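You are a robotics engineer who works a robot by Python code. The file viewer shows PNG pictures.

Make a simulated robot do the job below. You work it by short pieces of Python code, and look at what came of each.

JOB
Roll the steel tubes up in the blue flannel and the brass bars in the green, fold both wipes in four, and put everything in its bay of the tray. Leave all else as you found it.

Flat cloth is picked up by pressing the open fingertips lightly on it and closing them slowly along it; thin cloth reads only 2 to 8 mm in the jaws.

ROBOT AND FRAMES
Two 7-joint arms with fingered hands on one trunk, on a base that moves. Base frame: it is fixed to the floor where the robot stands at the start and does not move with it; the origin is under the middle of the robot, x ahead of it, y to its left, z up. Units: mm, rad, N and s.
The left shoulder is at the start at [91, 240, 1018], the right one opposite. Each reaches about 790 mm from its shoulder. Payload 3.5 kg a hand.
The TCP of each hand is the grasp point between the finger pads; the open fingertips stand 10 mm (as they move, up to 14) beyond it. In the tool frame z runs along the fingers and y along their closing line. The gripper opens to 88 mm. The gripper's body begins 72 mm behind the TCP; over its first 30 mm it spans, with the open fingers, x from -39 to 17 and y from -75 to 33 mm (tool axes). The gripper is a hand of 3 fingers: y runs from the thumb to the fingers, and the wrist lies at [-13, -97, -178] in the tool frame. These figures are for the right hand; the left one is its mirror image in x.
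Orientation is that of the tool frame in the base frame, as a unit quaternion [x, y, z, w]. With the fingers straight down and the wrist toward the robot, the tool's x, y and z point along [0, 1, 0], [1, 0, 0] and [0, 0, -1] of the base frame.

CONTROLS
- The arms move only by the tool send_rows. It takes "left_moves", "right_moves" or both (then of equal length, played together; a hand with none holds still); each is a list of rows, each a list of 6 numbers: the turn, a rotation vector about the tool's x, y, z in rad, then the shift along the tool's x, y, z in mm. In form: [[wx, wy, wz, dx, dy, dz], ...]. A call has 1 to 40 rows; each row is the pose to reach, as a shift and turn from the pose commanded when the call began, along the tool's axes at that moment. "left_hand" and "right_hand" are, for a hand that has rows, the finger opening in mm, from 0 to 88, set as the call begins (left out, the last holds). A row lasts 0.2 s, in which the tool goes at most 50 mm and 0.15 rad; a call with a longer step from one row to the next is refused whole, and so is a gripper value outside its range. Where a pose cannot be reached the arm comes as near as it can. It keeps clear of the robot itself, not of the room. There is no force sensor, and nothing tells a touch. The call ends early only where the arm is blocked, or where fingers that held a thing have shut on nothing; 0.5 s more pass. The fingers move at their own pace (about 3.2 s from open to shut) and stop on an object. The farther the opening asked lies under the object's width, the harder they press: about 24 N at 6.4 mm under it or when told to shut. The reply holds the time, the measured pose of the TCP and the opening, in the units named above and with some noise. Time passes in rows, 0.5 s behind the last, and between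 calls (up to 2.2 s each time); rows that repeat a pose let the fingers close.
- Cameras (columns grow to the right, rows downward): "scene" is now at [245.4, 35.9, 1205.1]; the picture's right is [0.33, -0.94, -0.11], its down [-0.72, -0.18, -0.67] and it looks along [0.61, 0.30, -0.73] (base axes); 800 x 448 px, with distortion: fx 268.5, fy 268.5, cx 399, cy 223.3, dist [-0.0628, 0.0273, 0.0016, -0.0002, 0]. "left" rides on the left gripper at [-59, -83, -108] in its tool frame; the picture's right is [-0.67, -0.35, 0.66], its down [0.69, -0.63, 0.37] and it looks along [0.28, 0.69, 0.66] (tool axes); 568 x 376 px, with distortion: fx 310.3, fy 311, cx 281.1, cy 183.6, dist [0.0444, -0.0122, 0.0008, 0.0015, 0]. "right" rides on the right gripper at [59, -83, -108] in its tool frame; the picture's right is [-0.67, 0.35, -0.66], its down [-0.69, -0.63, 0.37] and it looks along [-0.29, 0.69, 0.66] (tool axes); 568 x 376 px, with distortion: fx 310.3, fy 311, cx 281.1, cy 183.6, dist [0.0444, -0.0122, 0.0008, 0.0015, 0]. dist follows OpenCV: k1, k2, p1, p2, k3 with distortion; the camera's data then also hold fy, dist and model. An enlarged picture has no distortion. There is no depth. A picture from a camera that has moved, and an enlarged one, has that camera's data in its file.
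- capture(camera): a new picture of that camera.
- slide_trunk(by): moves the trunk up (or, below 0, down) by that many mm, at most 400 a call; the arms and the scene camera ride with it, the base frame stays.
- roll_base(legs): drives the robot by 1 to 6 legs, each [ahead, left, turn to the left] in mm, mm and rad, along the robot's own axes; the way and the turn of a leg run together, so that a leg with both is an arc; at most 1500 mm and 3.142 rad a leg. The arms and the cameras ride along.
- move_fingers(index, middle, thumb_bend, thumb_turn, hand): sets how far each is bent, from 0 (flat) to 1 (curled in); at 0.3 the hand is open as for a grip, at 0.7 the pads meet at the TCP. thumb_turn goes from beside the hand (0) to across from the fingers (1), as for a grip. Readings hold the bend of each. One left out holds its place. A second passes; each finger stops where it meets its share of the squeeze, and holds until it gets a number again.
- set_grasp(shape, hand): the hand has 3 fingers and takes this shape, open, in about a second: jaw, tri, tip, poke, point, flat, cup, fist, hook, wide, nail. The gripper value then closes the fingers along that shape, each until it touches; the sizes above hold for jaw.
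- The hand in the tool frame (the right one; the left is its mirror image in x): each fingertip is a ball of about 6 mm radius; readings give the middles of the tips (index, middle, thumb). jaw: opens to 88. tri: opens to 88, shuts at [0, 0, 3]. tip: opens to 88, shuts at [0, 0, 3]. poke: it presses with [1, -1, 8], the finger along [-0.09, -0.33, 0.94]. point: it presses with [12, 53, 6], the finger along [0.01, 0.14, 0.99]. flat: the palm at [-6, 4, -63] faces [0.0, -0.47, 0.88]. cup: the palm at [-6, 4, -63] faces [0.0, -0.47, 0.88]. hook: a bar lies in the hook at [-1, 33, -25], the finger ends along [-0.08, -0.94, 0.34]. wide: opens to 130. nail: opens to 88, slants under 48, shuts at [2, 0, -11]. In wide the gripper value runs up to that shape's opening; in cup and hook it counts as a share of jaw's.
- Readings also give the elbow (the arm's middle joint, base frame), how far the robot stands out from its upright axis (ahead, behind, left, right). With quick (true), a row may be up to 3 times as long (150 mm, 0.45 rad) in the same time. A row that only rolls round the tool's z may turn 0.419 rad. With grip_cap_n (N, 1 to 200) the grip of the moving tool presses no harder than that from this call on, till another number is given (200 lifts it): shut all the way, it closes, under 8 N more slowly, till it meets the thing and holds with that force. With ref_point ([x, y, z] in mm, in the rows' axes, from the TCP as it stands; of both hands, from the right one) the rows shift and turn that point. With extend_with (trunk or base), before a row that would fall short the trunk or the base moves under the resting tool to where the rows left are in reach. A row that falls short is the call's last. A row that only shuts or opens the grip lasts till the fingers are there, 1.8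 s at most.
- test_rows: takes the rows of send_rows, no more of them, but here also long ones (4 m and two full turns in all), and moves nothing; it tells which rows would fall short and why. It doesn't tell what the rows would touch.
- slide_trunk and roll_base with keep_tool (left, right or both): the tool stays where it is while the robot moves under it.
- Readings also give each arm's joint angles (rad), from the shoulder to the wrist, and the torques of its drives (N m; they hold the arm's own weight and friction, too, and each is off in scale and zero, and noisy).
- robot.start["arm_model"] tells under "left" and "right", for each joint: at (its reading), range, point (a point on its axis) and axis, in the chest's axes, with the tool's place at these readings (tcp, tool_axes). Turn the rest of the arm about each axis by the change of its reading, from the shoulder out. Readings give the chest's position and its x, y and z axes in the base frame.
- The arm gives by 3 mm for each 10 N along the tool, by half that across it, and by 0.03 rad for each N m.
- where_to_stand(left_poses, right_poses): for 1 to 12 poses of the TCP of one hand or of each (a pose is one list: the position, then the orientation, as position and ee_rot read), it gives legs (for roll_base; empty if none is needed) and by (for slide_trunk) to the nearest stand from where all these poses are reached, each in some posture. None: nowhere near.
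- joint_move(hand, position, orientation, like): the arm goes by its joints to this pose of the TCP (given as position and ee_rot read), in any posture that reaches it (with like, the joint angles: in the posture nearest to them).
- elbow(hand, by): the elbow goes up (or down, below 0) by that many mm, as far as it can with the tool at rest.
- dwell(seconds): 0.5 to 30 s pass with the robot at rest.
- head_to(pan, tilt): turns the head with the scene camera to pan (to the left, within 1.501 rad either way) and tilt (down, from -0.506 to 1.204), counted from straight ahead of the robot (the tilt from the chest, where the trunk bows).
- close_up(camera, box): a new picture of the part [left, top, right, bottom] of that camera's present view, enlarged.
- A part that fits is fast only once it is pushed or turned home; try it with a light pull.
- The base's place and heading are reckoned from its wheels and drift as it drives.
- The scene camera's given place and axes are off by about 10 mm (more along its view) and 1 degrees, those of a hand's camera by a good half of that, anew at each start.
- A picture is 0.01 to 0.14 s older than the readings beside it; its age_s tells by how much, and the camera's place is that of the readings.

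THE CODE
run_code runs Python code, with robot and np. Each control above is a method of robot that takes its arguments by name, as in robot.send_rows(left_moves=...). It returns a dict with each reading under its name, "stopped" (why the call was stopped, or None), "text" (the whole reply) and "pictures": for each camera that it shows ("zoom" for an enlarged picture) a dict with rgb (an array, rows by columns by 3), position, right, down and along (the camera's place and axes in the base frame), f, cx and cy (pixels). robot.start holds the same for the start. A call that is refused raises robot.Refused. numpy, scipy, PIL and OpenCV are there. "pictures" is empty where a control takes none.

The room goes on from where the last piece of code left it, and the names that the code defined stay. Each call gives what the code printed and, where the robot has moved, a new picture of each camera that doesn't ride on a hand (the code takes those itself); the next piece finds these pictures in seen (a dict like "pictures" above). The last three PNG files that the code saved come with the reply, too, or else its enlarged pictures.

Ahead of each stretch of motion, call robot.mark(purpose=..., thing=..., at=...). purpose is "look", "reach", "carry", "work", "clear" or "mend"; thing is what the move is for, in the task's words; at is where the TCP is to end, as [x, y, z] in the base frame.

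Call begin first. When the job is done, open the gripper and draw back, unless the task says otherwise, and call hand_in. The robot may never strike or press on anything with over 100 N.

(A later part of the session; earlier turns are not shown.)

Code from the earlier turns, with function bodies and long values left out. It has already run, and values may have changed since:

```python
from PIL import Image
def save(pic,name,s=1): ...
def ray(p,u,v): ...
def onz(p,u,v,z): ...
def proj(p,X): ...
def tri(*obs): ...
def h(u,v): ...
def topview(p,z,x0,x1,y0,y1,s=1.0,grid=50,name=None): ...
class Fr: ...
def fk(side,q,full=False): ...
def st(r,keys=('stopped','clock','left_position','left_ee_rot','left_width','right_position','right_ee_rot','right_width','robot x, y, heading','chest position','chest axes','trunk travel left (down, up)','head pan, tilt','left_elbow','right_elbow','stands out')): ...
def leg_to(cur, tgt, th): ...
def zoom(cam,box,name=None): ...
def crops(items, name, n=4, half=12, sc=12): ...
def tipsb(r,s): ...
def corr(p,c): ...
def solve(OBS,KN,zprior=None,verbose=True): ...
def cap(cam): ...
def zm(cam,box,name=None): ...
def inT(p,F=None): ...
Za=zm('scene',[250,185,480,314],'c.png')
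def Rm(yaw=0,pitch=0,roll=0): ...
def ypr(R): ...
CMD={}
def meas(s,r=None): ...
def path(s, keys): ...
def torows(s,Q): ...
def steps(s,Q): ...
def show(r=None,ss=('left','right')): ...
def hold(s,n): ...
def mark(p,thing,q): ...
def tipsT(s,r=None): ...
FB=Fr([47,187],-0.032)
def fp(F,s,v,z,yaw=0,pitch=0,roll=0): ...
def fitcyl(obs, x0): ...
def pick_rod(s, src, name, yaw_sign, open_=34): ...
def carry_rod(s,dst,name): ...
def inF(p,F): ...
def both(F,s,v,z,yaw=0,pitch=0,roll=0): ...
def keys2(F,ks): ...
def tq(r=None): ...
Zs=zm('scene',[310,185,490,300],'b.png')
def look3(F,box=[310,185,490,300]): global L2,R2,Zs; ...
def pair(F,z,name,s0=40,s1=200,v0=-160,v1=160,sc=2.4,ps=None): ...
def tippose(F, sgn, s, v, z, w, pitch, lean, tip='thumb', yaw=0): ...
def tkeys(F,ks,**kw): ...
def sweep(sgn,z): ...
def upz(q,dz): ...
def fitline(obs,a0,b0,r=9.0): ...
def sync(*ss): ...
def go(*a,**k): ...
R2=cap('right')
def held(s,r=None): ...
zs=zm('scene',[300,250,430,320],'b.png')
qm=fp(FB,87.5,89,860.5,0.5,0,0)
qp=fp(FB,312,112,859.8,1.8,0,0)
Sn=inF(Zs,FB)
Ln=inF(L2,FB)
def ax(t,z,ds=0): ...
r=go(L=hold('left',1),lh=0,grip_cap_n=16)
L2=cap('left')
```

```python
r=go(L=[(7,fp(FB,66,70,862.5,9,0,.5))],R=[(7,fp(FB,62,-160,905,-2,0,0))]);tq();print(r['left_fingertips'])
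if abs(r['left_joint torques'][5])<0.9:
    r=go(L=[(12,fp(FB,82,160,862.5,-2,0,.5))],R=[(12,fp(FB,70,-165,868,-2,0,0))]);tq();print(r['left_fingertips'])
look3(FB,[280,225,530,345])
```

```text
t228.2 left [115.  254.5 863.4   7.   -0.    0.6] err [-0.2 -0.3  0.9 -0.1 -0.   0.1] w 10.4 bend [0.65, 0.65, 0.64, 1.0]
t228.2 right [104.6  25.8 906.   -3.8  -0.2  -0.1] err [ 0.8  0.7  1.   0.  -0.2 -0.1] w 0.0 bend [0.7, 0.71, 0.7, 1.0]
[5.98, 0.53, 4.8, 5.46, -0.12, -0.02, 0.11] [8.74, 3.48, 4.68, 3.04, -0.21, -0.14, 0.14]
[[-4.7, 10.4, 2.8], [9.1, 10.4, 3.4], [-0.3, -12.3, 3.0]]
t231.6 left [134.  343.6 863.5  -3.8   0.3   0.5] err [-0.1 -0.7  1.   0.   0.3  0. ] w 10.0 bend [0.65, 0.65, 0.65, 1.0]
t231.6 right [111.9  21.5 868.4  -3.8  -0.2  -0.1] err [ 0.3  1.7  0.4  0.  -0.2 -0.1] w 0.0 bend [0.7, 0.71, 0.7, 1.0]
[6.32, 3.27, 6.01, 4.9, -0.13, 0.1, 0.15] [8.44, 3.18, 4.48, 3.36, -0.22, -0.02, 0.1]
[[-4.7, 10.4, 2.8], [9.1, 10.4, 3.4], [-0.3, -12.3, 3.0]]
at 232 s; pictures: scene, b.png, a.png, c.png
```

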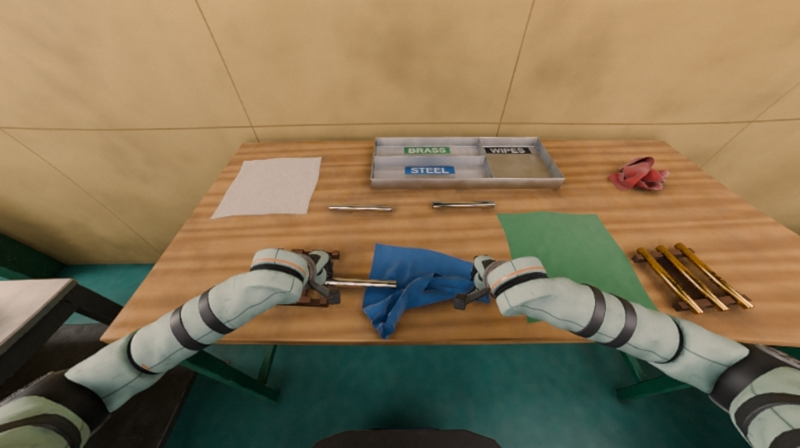

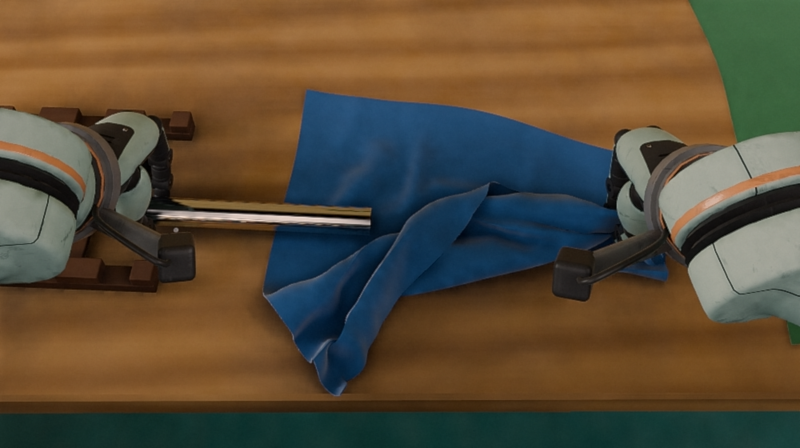

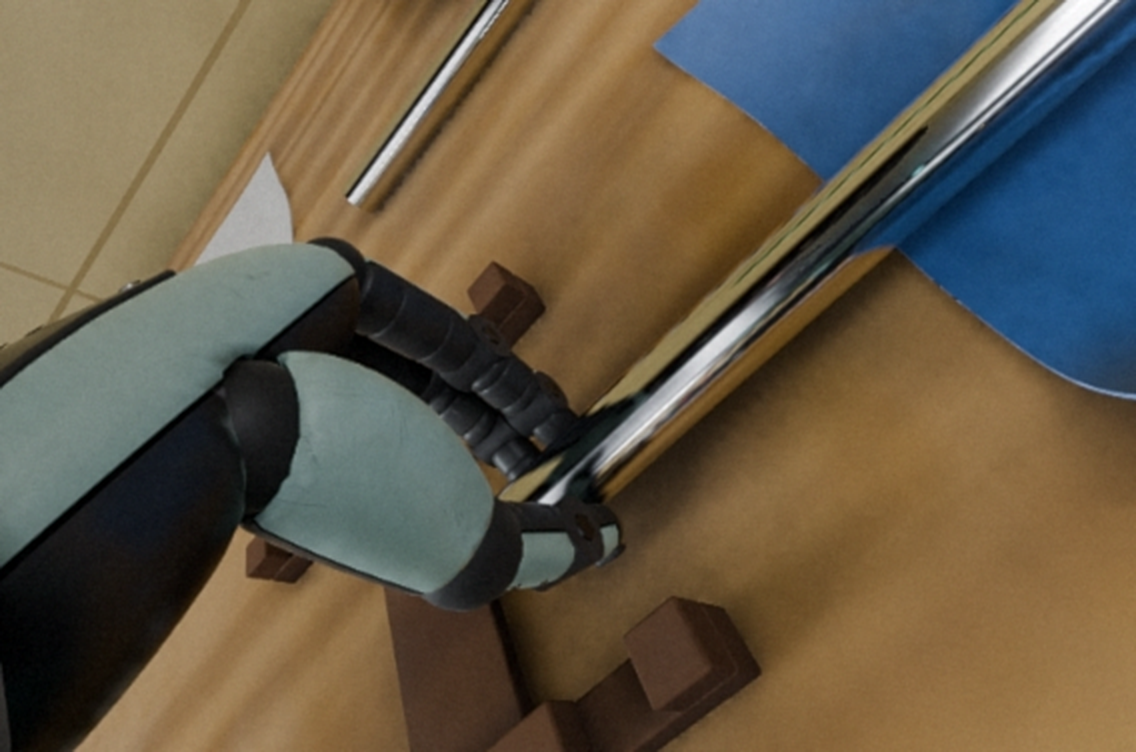

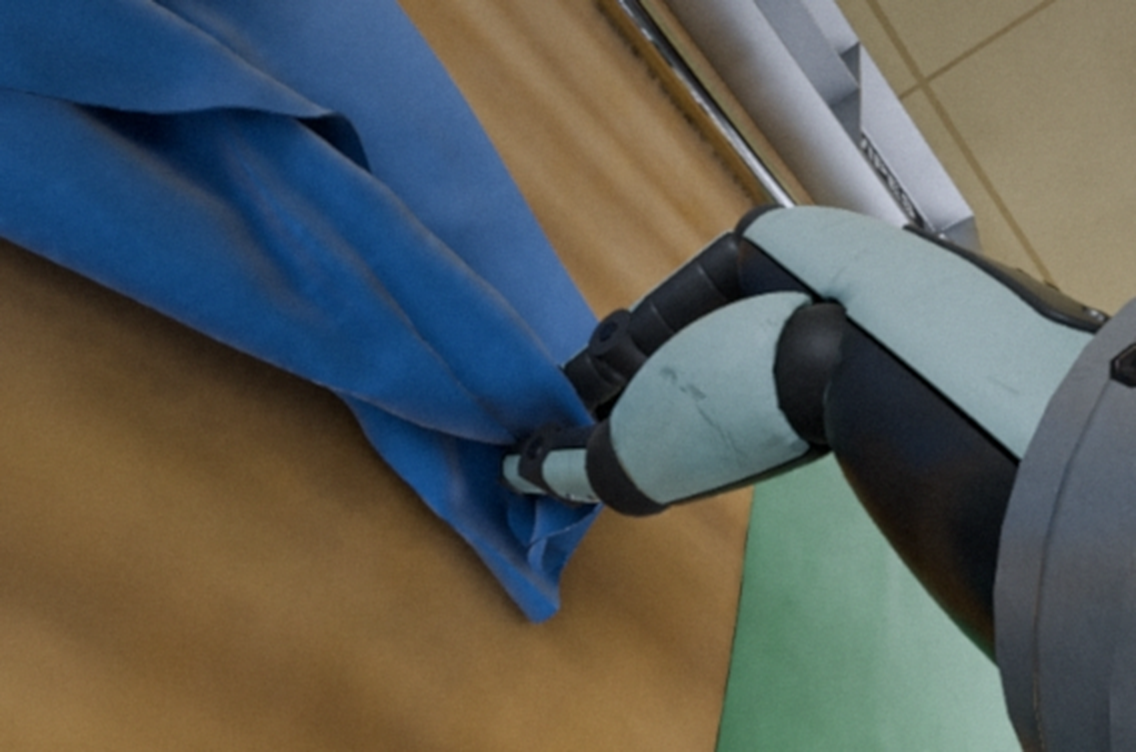

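```python
Sn=inF(Zs,FB);a=onz(Sn,372,219,860);b=onz(Sn,170,210,861);dd=(b-a)/np.linalg.norm(b-a);m=a+86*dd;yw=-np.degrees(np.arctan2(dd[0],dd[1]));print(a,m,yw)
c=CMD['left'].copy();cr=CMD['right'].copy()
r=go(L=[(2,upz(c,-2.3)),(2,upz(c,-2.3))],R=[(4,cr)],lh=27,rh=26,quiet=True)
qm=fp(FB,m[0]+.5,m[1],860.5,yw,0,0)
r=go(L=[(2,upz(c,12)),(4,upz(qm,17))],R=[(6,fp(FB,90,-175,930,0,0,0))],quiet=True)
L2=cap('left');topview(inF(L2,FB),859.5,30,140,-30,200,3,20,'c.png');print(FB.t(tipsT('left')))
```

```text
[ 77.8   5.4 860. ] [ 80.8  91.4 860.6] -1.9843615498486293
[[101.3  85.4 874.3]
 [101.4 100.6 873.7]
 [ 59.7  91.6 875. ]]
at 235 s; pictures: scene, c.png
```

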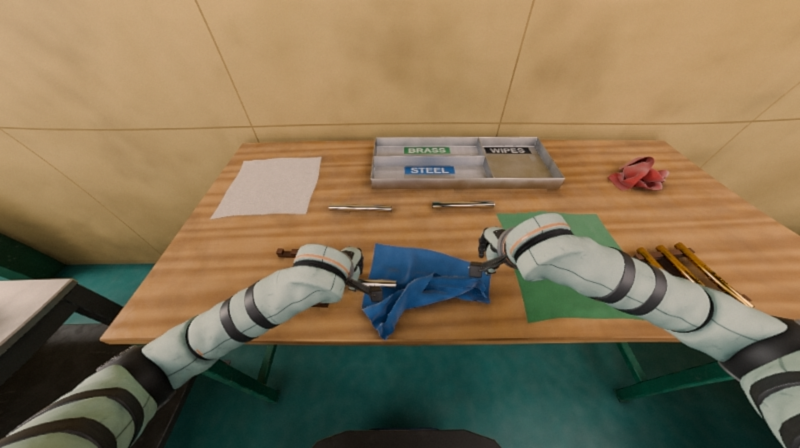

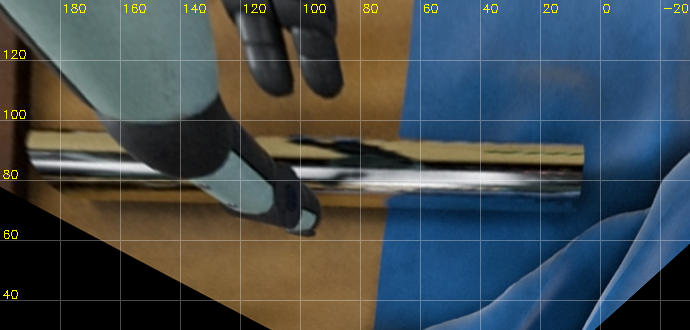

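```python
qm=fp(FB,82.5,91.5,860.5,-1.7,0,0)
r=go(L=[(3,qm)]);r=go(L=hold('left',1),lh=0,grip_cap_n=18);print(r['left_fingertips'])
qp1=fp(FB,232,245,859.3,1.8,0,0)
mark('mend','steel tube 1',qp1)
r=go(L=[(4,fp(FB,88,96,903,-1.5,0,0)),(9,fp(FB,228,240,898,1.8,0,0)),(4,qp1)]);print(r['left_fingertips']);tq()
r=go(L=hold('left',1),lh=26,quiet=True)
mark('mend','blue flannel',fp(FB,175,35,862))
r=go(L=[(3,upz(qp1,28)),(9,fp(FB,170,45,915,0,0,0))])
zs=zm('scene',[345,225,515,350],'b.png');R2=cap('right');L2=cap('left')
topview(inF(zs,FB),851,-50,240,-230,110,3,20,'c.png');save(R2,'a.png',2)
```

```text
t236.3 left [132.2 276.1 861.3  -3.7  -0.2   0.1] err [-0.2  0.3  0.8 -0.2 -0.2  0.1] w 23.3 bend [0.57, 0.57, 0.59, 1.0]
t237.7 left [132.2 275.7 860.7  -3.8  -0.2  -0. ] err [-0.2 -0.1  0.2 -0.3 -0.2 -0. ] w 8.1 bend [0.71, 0.71, 0.73, 1.0]
[[-4.6, 4.9, 1.3], [9.0, 6.1, 1.1], [-0.2, 0.4, -2.3]]
t241.5 left [286.8 424.8 860.   -0.2  -0.1  -0.2] err [ 0.1  0.4  0.7 -0.2 -0.1 -0.2] w 0.0 bend [0.72, 0.71, 0.75, 1.0]
[[-5.1, 0.1, 1.2], [9.7, 3.5, 2.0], [1.5, 7.9, -3.2]]
[7.67, 4.72, 5.87, 4.41, 0.02, 0.12, 0.13] [9.16, 3.77, 4.98, 2.26, -0.28, 0.02, 0.08]
STOPPED: stopped in row 2 (left hand): the held thing left the tool; the commanded pose is now the measured one
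STOPPED stopped in row 2 (left hand): the held thing left the tool; the commanded pose is now the measured one
t243.8 left [286.3 425.  870.7  -0.4  -0.1  -0.2] err [ 68.  198.4 -44.3   1.5  -0.1  -0.2] w 24.8 bend [0.57, 0.58, 0.6, 1.0]
t243.8 right [131.8  10.4 930.9  -1.9  -0.1  -0.1] err [ 0.4  1.2  0.9 -0.1 -0.1 -0.1] w 25.5 bend [0.58, 0.59, 0.59, 1.0]
Traceback (most recent call last):
  File "code81", line 9, in <module>
    r=go(L=[(3,upz(qp1,28)),(9,fp(FB,170,45,915,0,0,0))])
  File "code53", line 7, in go
    r=_go(*a,**k)
  File "code13", line 39, in go
    print('STOPPED:',r['stopped']);show(r);sync(*Q);raise RuntimeError('stopped')
                                                    ^^^^^^^^^^^^^^^^^^^^^^^^^^^^^
RuntimeError: stopped
at 244 s; pictures: scene
```

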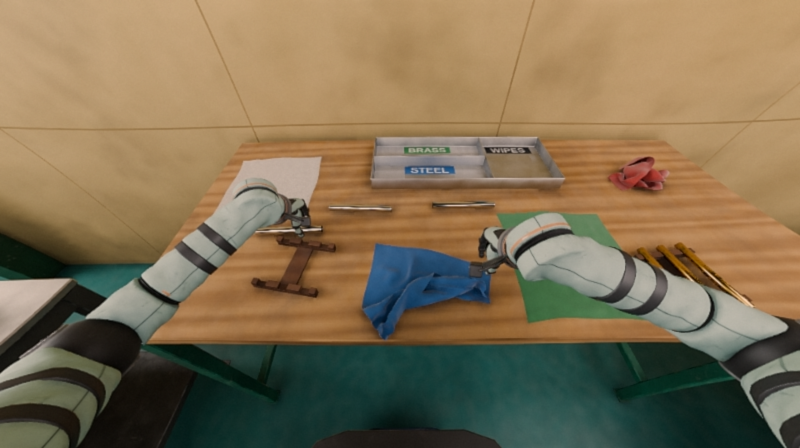

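```python
zs=zm('scene',[225,200,385,310],'b.png');L2=cap('left');save(L2,'a.png',2)
Image.fromarray(np.hstack([topview(inT(p),866,40,340,280,560,2.5,20) for p in (zs,Za)])).save('c.png')
```

```text
at 244 s; pictures: b.png, a.png, c.png
```

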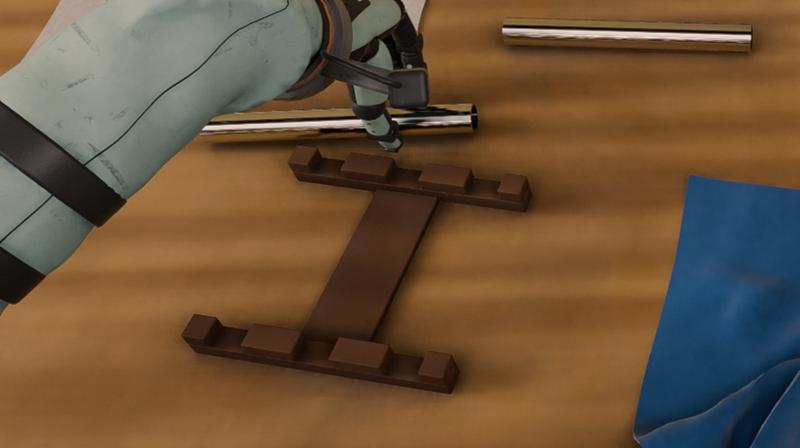

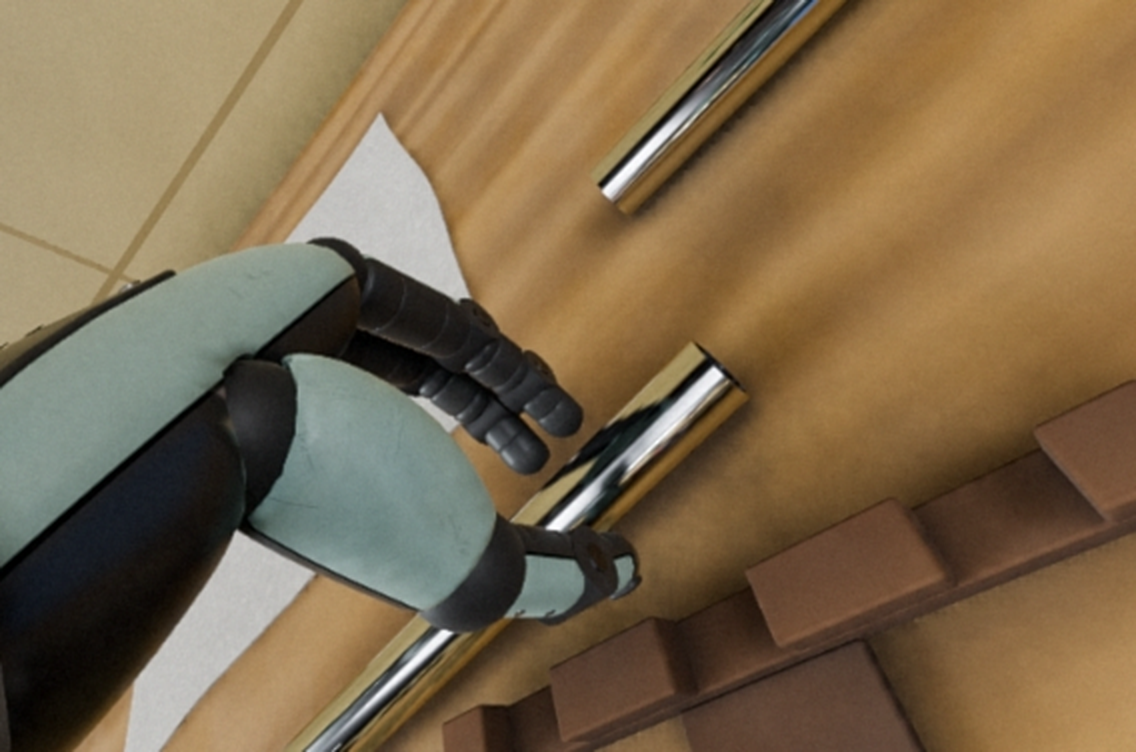

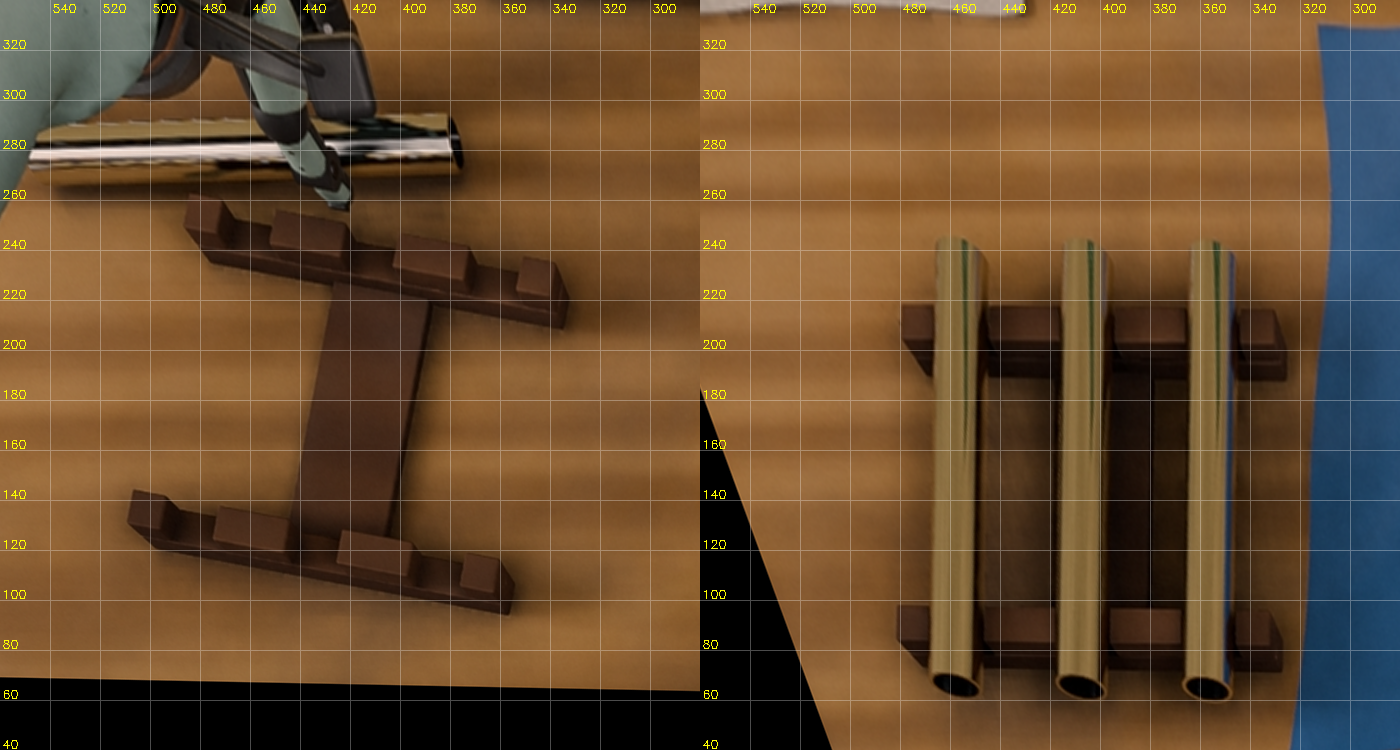

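```python
sync('left')
q=np.array([246.5,435.5,863,-10.4,0,0.])
mark('mend','steel rack',[210.7,430.5,863])
r=go(L=[(2,upz(CMD['left'],18)),(4,upz(q,24)),(3,q)],lh=21)
r=go(L=hold('left',1),lh=0,grip_cap_n=10);print(r['left_fingertips'])
r=go(L=[(7,[210.5,430.5,863.3,-0.8,0,0])])
r=go(L=hold('left',1),lh=26,quiet=True)
mark('mend','blue flannel',fp(FB,175,35,862))
r=go(L=[(3,upz(CMD['left'],30)),(8,fp(FB,170,45,915,0,0,0))])
zs=zm('scene',[225,200,385,310]);Image.fromarray(np.hstack([topview(inT(p),866,40,340,280,560,2.5,20) for p in (zs,Za)])).save('a.png')
zs=zm('scene',[345,225,515,350],'b.png');R2=cap('right');L2=cap('left')
topview(inF(zs,FB),851,-50,240,-230,110,3,20,'c.png');
```

```text
t246.9 left [245.6 435.1 864.7 -10.2   0.2  -0.2] err [-0.9 -0.4  1.7  0.2  0.2 -0.2] w 20.0 bend [0.6, 0.6, 0.61, 1.0]
t248.2 left [245.6 435.  864.6 -10.2   0.2  -0.2] err [-0.9 -0.5  1.6  0.2  0.2 -0.2] w 9.6 bend [0.66, 0.66, 0.65, 1.0]
[[-5.8, 9.5, 2.5], [9.9, 10.0, 3.2], [0.5, -12.7, 1.5]]
t250.0 left [209.8 429.9 864.7  -0.8  -0.2  -0.1] err [-0.7 -0.6  1.4  0.  -0.2 -0.1] w 8.1 bend [0.66, 0.66, 0.66, 1.0]
t254.7 left [218.2 226.5 916.4  -1.6   0.2   0. ] err [-0.2 -0.   1.4  0.2  0.2  0. ] w 23.7 bend [0.58, 0.58, 0.59, 1.0]
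at 255 s; pictures: scene, a.png, b.png, c.png
```

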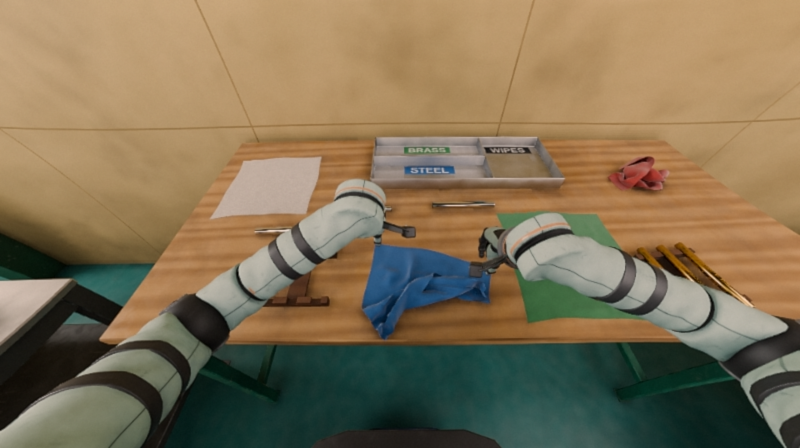

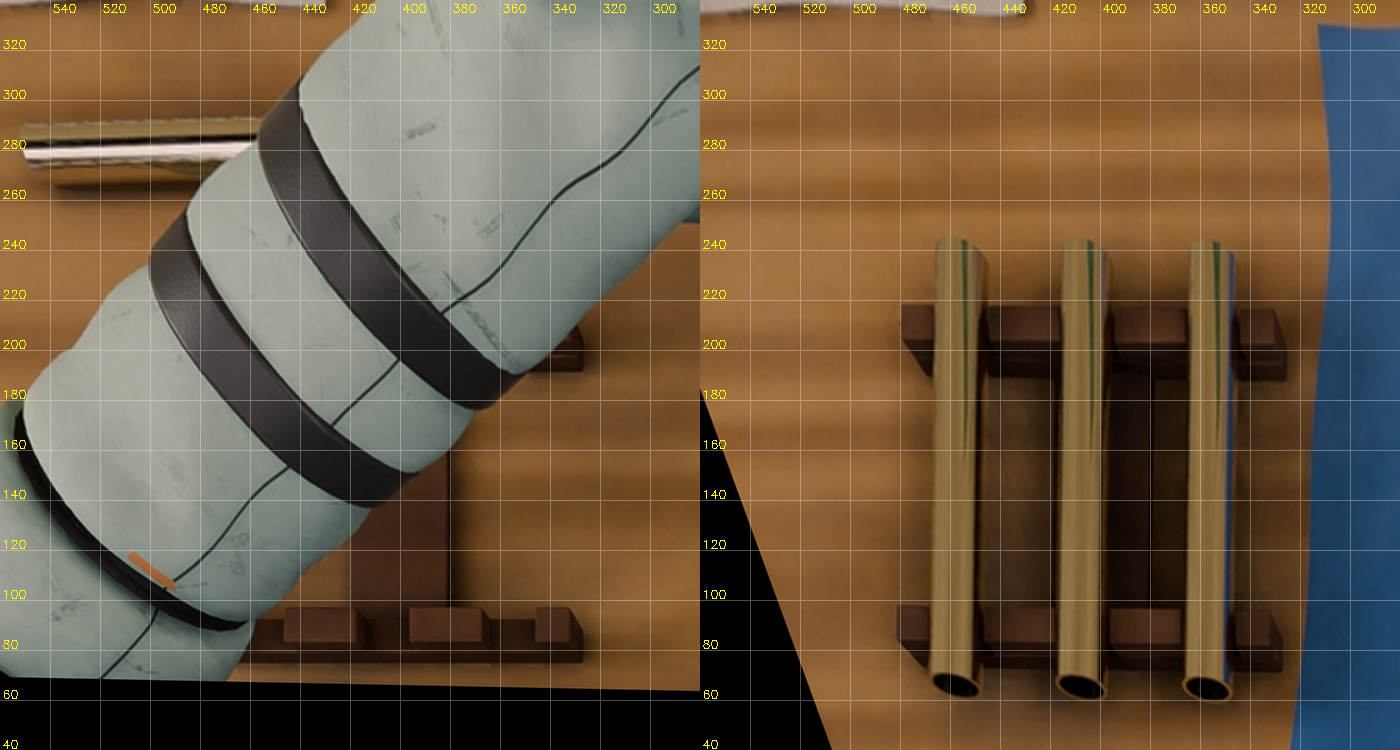

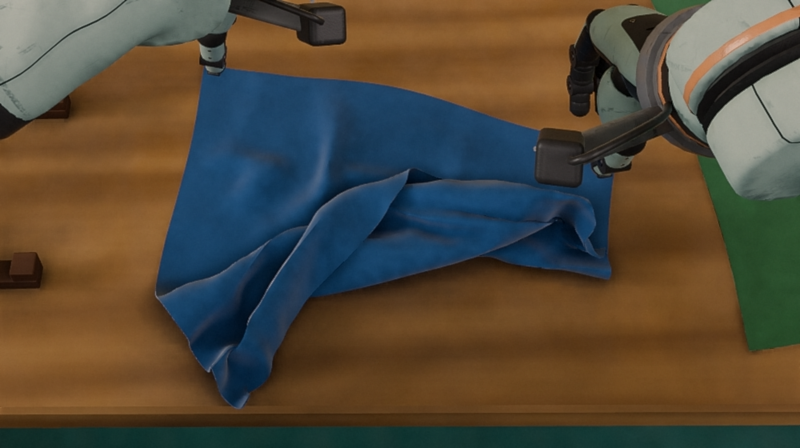

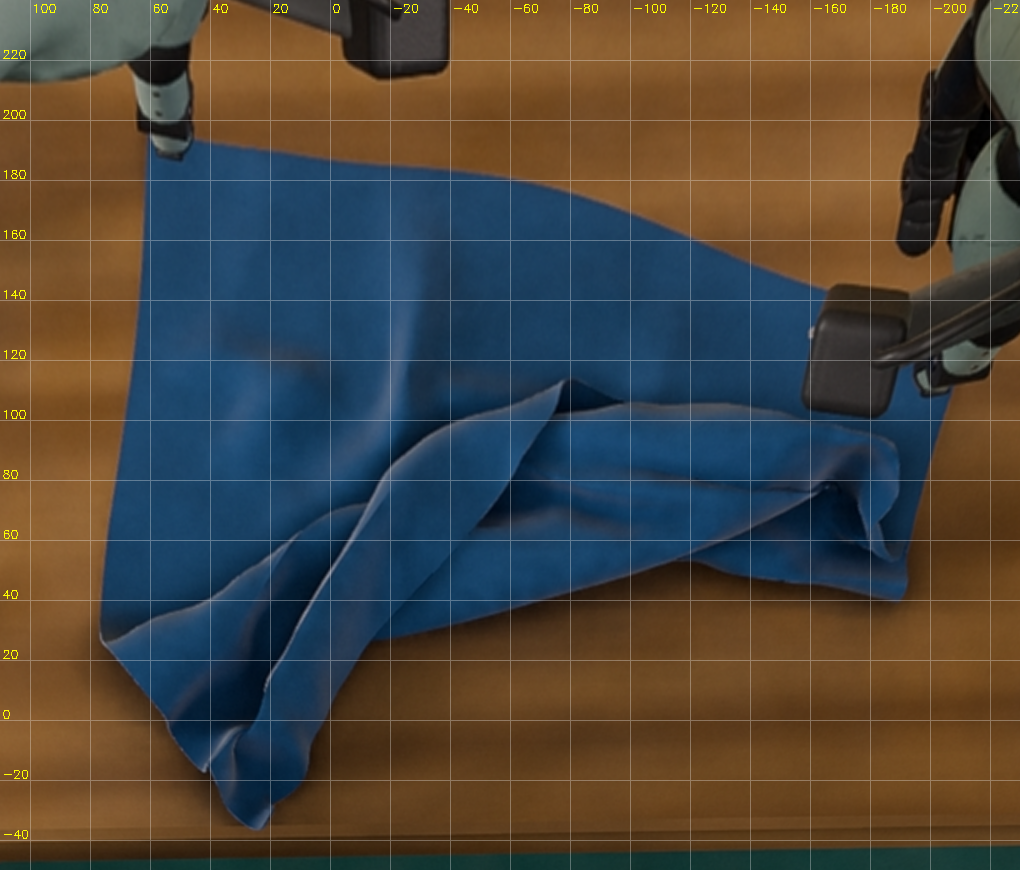

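```python
ql=fp(FB,184,36,857.3,-7,0,0);qr=fp(FB,132,-184,857.8,-14,0,0)
mark('mend','blue flannel',ql)
r=go(L=[(5,upz(ql,12)),(3,ql)],R=[(5,upz(qr,14)),(3,qr)],lh=24,rh=24);tq()
print(FB.t(tipsT('left')),FB.t(tipsT('right')))
L2=cap('left');R2=cap('right');Image.fromarray(np.hstack([L2['rgb'],R2['rgb']]).astype(np.uint8)).save('b.png')
r=go(L=hold('left',6),R=hold('right',6),lh=0,rh=0,grip_cap_n=16);print(held('left'),held('right'),r['left_fingertips'],r['right_fingertips'])
zl=zm('left',[200,150,400,330]);zr=zm('right',[160,150,360,330]);Image.fromarray(np.hstack([zl['rgb'],zr['rgb']]).astype(np.uint8)).save('c.png')
```

```text
t256.4 left [231.6 217.2 860.7  -8.7   0.1  -0.1] err [-0.5  0.1  3.4  0.1  0.1 -0.1] w 22.9 bend [0.59, 0.58, 0.6, 1.0]
t256.4 right [173.3  -0.6 860.3 -15.9  -0.1   0.2] err [ 0.3  0.6  2.5 -0.1 -0.1  0.2] w 24.1 bend [0.59, 0.6, 0.59, 1.0]
[7.16, 1.85, 4.53, 3.66, 0.01, 0.0, 0.06] [7.46, 2.97, 3.61, 2.05, 0.09, -0.07, -0.01]
[[200.7  28.8 856.3]
 [201.8  44.  856.6]
 [164.8  38.4 858.5]] [[ 151.  -183.   857.1]
 [ 147.2 -196.1  857.4]
 [ 114.4 -178.6  857.4]]
t259.2 left [231.1 216.7 860.   -8.7   0.1  -0.1] err [-1.  -0.4  2.7  0.1  0.1 -0.1] w 0.0 bend [0.72, 0.72, 0.7, 1.0]
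t259.2 right [173.4   0.7 860.8 -15.9  -0.1   0.2] err [ 0.4  1.8  3.  -0.1 -0.1  0.2] w 0.0 bend [0.72, 0.71, 0.7, 1.0]
-1.0 3.2 [[-5.1, -2.0, 1.8], [10.6, -0.2, 2.4], [2.5, -0.1, 0.5]] [[5.0, -3.6, 1.9], [-11.9, 1.1, 3.7], [-1.9, -4.5, 3.5]]
at 259 s; pictures: scene, b.png, c.png
```

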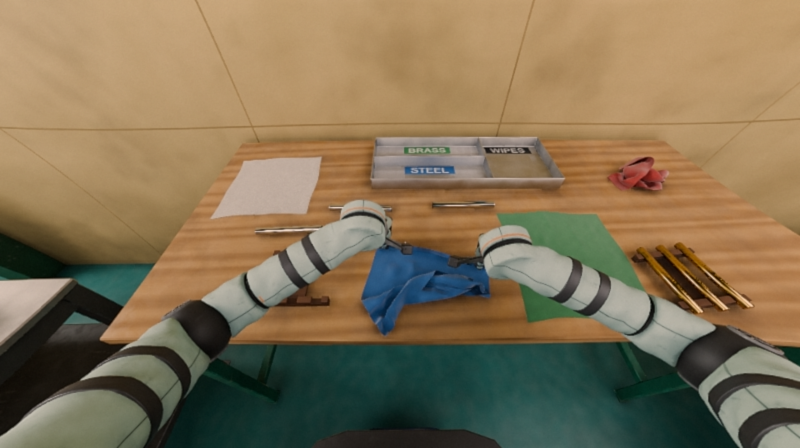

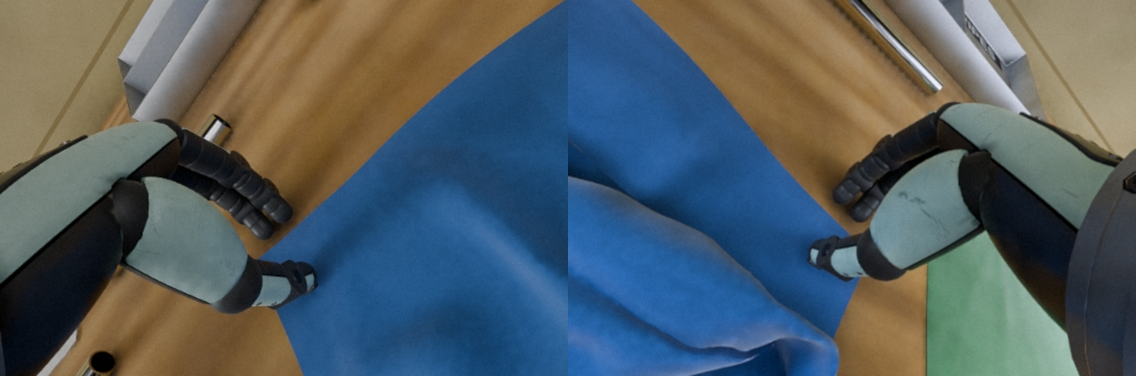

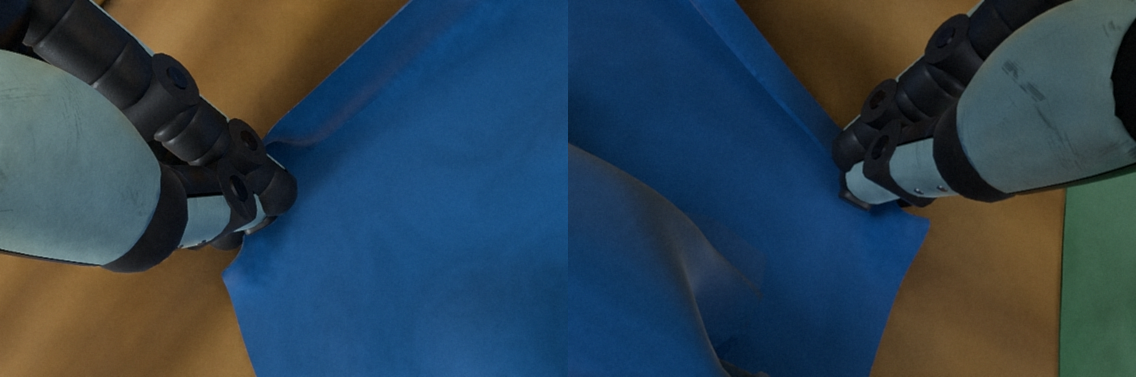

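```python
r=go(L=[(4,upz(ql,32))],R=[(4,upz(qr,32))]);print(held('left'),held('right'))
zl=zm('left',[200,120,440,330]);zr=zm('right',[120,120,360,330]);Image.fromarray(np.hstack([zl['rgb'],zr['rgb']]).astype(np.uint8)).save('c.png')
zs=zm('scene',[345,225,515,350],'b.png')
```

```text
t260.5 left [231.5 216.7 890.7  -8.7   0.2  -0.1] err [-0.6 -0.4  1.4  0.1  0.2 -0.1] w 0.0 bend [0.72, 0.71, 0.7, 1.0]
t260.5 right [173.4  -0.5 890.8 -15.8  -0.1   0.2] err [ 0.4  0.6  1.   0.1 -0.1  0.2] w 0.0 bend [0.72, 0.7, 0.7, 1.0]
-1.0 0.7
at 263 s; pictures: scene, c.png, b.png
```

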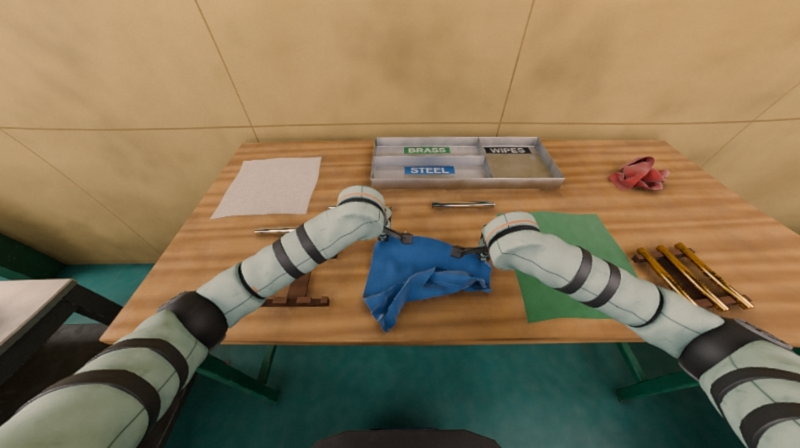

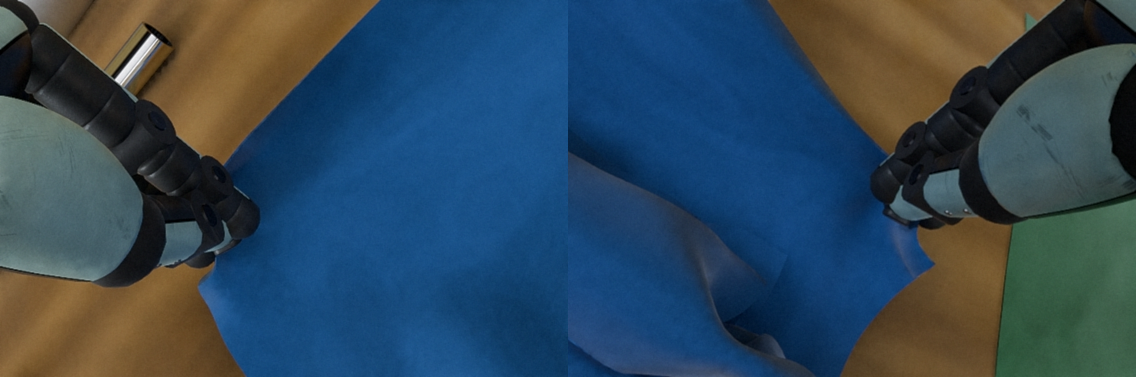

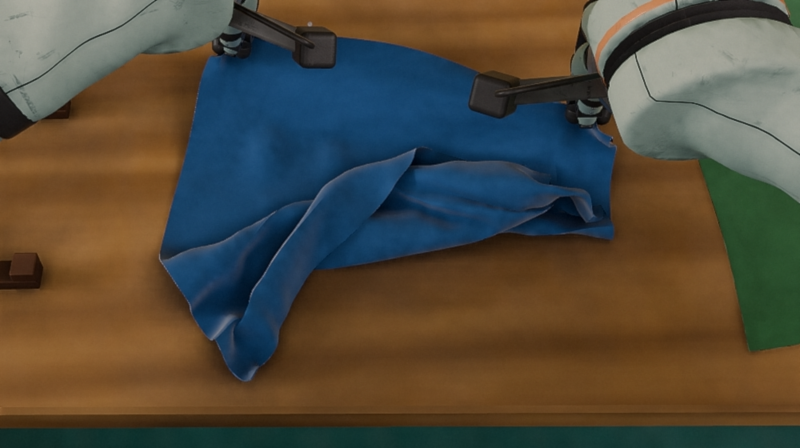

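```python
show()
p=cap('scene')
from PIL import Image
Image.fromarray(p['rgb']).resize((1600,896)).save('s.png')
```

```text
t260.5 left [231.5 216.7 890.7  -8.7   0.2  -0.1] err [-0.6 -0.4  1.4  0.1  0.2 -0.1] w 0.0 bend [0.72, 0.71, 0.7, 1.0]
t260.5 right [173.4  -0.5 890.8 -15.8  -0.1   0.2] err [ 0.4  0.6  1.   0.1 -0.1  0.2] w 0.0 bend [0.72, 0.7, 0.7, 1.0]
at 264 s; pictures: s.png
```

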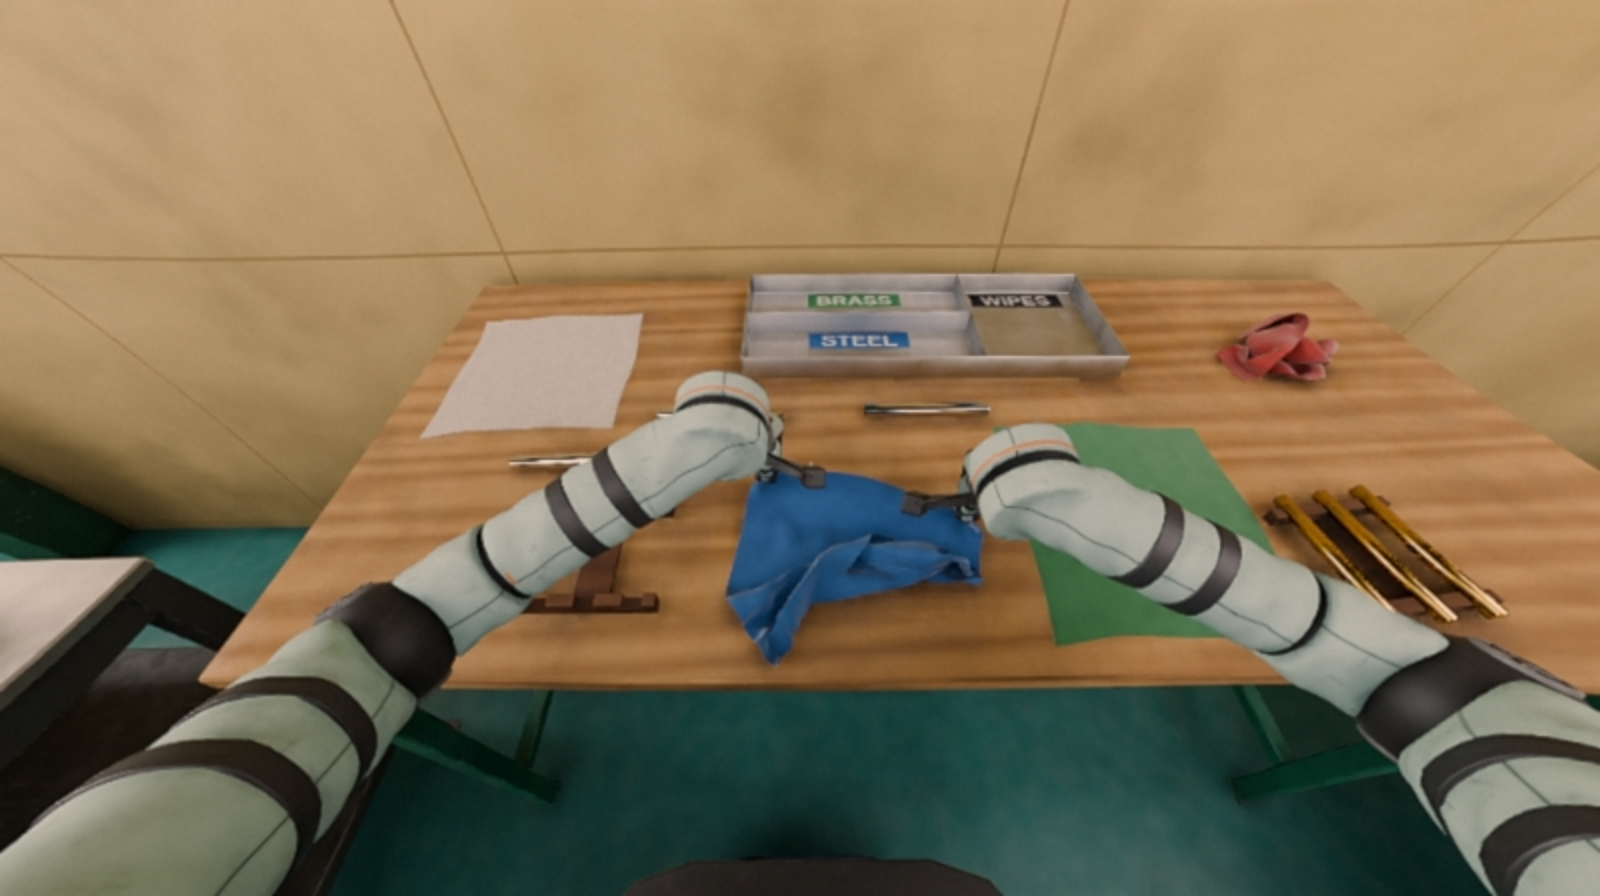

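```python
def k2(F,ks,vc=0):
    L=[];R=[]
    for n,s,v,z,yaw,pitch in ks:
        L.append((n,fp(F,s,vc+v,z,-yaw,pitch,0)));R.append((n,fp(F,s,vc-v,z,yaw,pitch,0)))
    return dict(L=L,R=R)
for s_ in (40,0,-30):
    L=[(5,fp(FB,140,70,1010,-4,0,0)),(6,fp(FB,s_,113,1165,0,0,0))]
    R=[(5,fp(FB,105,-153,1010,-8,0,0)),(6,fp(FB,s_,-113,1165,0,0,0))]
    go(L=L,R=R,test=True)
```

```text
{'left': [41.711, 0.015], 'right': [37.917, 0.031]} every row is in reach
left fingertips at the last pose, as now bent (base frame): [[492.0, 546.0, 1164.0], [489.0, 562.0, 1163.0], [492.0, 553.0, 1165.0]]
right fingertips at the last pose, as now bent (base frame): [[551.0, 340.0, 1164.0], [562.0, 325.0, 1162.0], [554.0, 333.0, 1163.0]]
{'left': [47.488, 0.015], 'right': [42.499, 0.031]} every row is in reach
left fingertips at the last pose, as now bent (base frame): [[453.0, 534.0, 1164.0], [451.0, 550.0, 1163.0], [453.0, 542.0, 1165.0]]
right fingertips at the last pose, as now bent (base frame): [[513.0, 329.0, 1163.0], [523.0, 314.0, 1161.0], [516.0, 322.0, 1162.0]]
{'left': [52.557, 0.015], 'right': [46.942, 0.031]} every row is in reach
left fingertips at the last pose, as now bent (base frame): [[425.0, 526.0, 1164.0], [422.0, 542.0, 1163.0], [425.0, 533.0, 1165.0]]
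right fingertips at the last pose, as now bent (base frame): [[484.0, 320.0, 1163.0], [495.0, 306.0, 1161.0], [487.0, 314.0, 1162.0]]
at 264 s; pictures: scene
```

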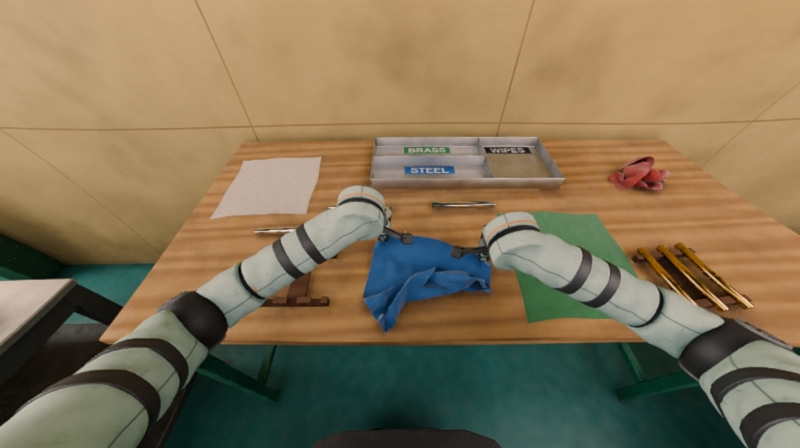

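```python
L=[(7,fp(FB,135,72,1020,-4,0,0)),(8,fp(FB,-15,113,1175,0,0,0))]
R=[(7,fp(FB,102,-151,1020,-8,0,0)),(8,fp(FB,-15,-113,1175,0,0,0))]
mark('mend','blue flannel',L[-1][1])
r=go(L=L,R=R);tq();print(held('left'),held('right'))
look3(FB,[250,150,550,400])
```

```text
t268.4 left [  35.3  300.2 1176.5   -1.8    0.2    0. ] err [-0.3 -0.2  1.5  0.1  0.2  0. ] w 0.0 bend [0.72, 0.71, 0.7, 1.0]
t268.4 right [  29.1   76.3 1175.4   -2.2   -0.4   -0.3] err [ 0.7  1.8  0.4 -0.3 -0.4 -0.3] w 0.0 bend [0.72, 0.7, 0.7, 1.0]
[6.55, 1.94, 5.31, -2.9, -0.14, -0.12, 0.15] [9.26, 1.36, 4.37, -2.57, -0.26, -0.28, 0.12]
-1.9 0.6
at 270 s; pictures: scene, b.png, a.png, c.png
```

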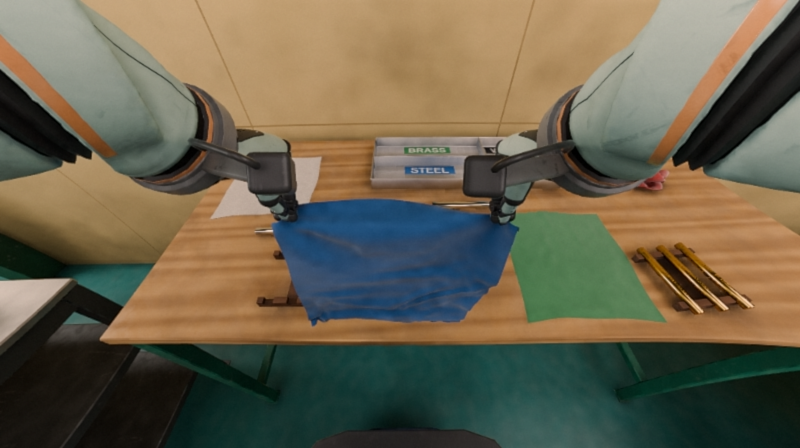

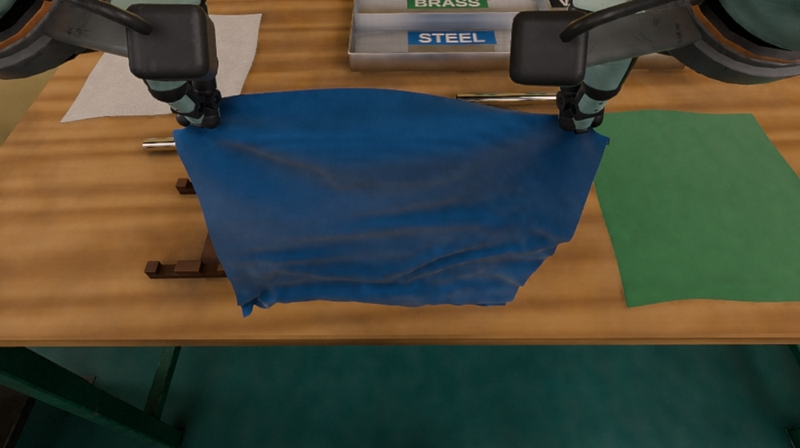

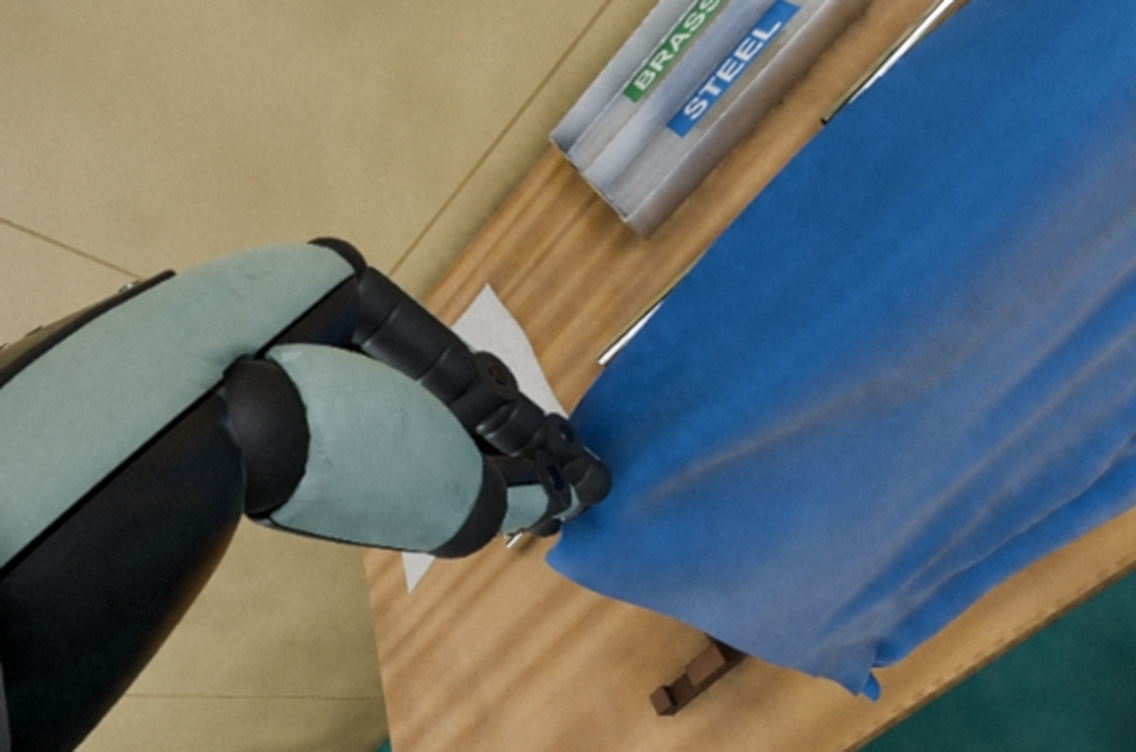

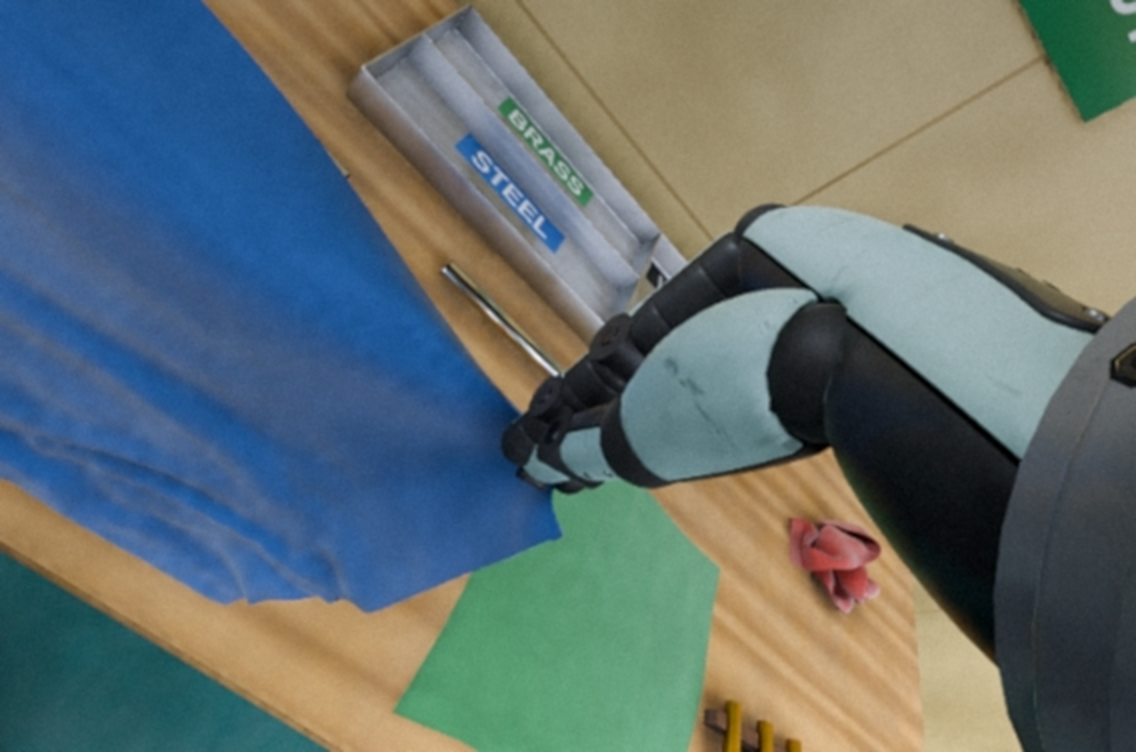

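```python
Z1=zm('scene',[295,260,405,340],'b.png');Z2=zm('scene',[420,260,530,340],'c.png');Z3=zm('left',[380,270,500,360],'a.png')
```

```text
at 270 s; pictures: b.png, c.png, a.png
```

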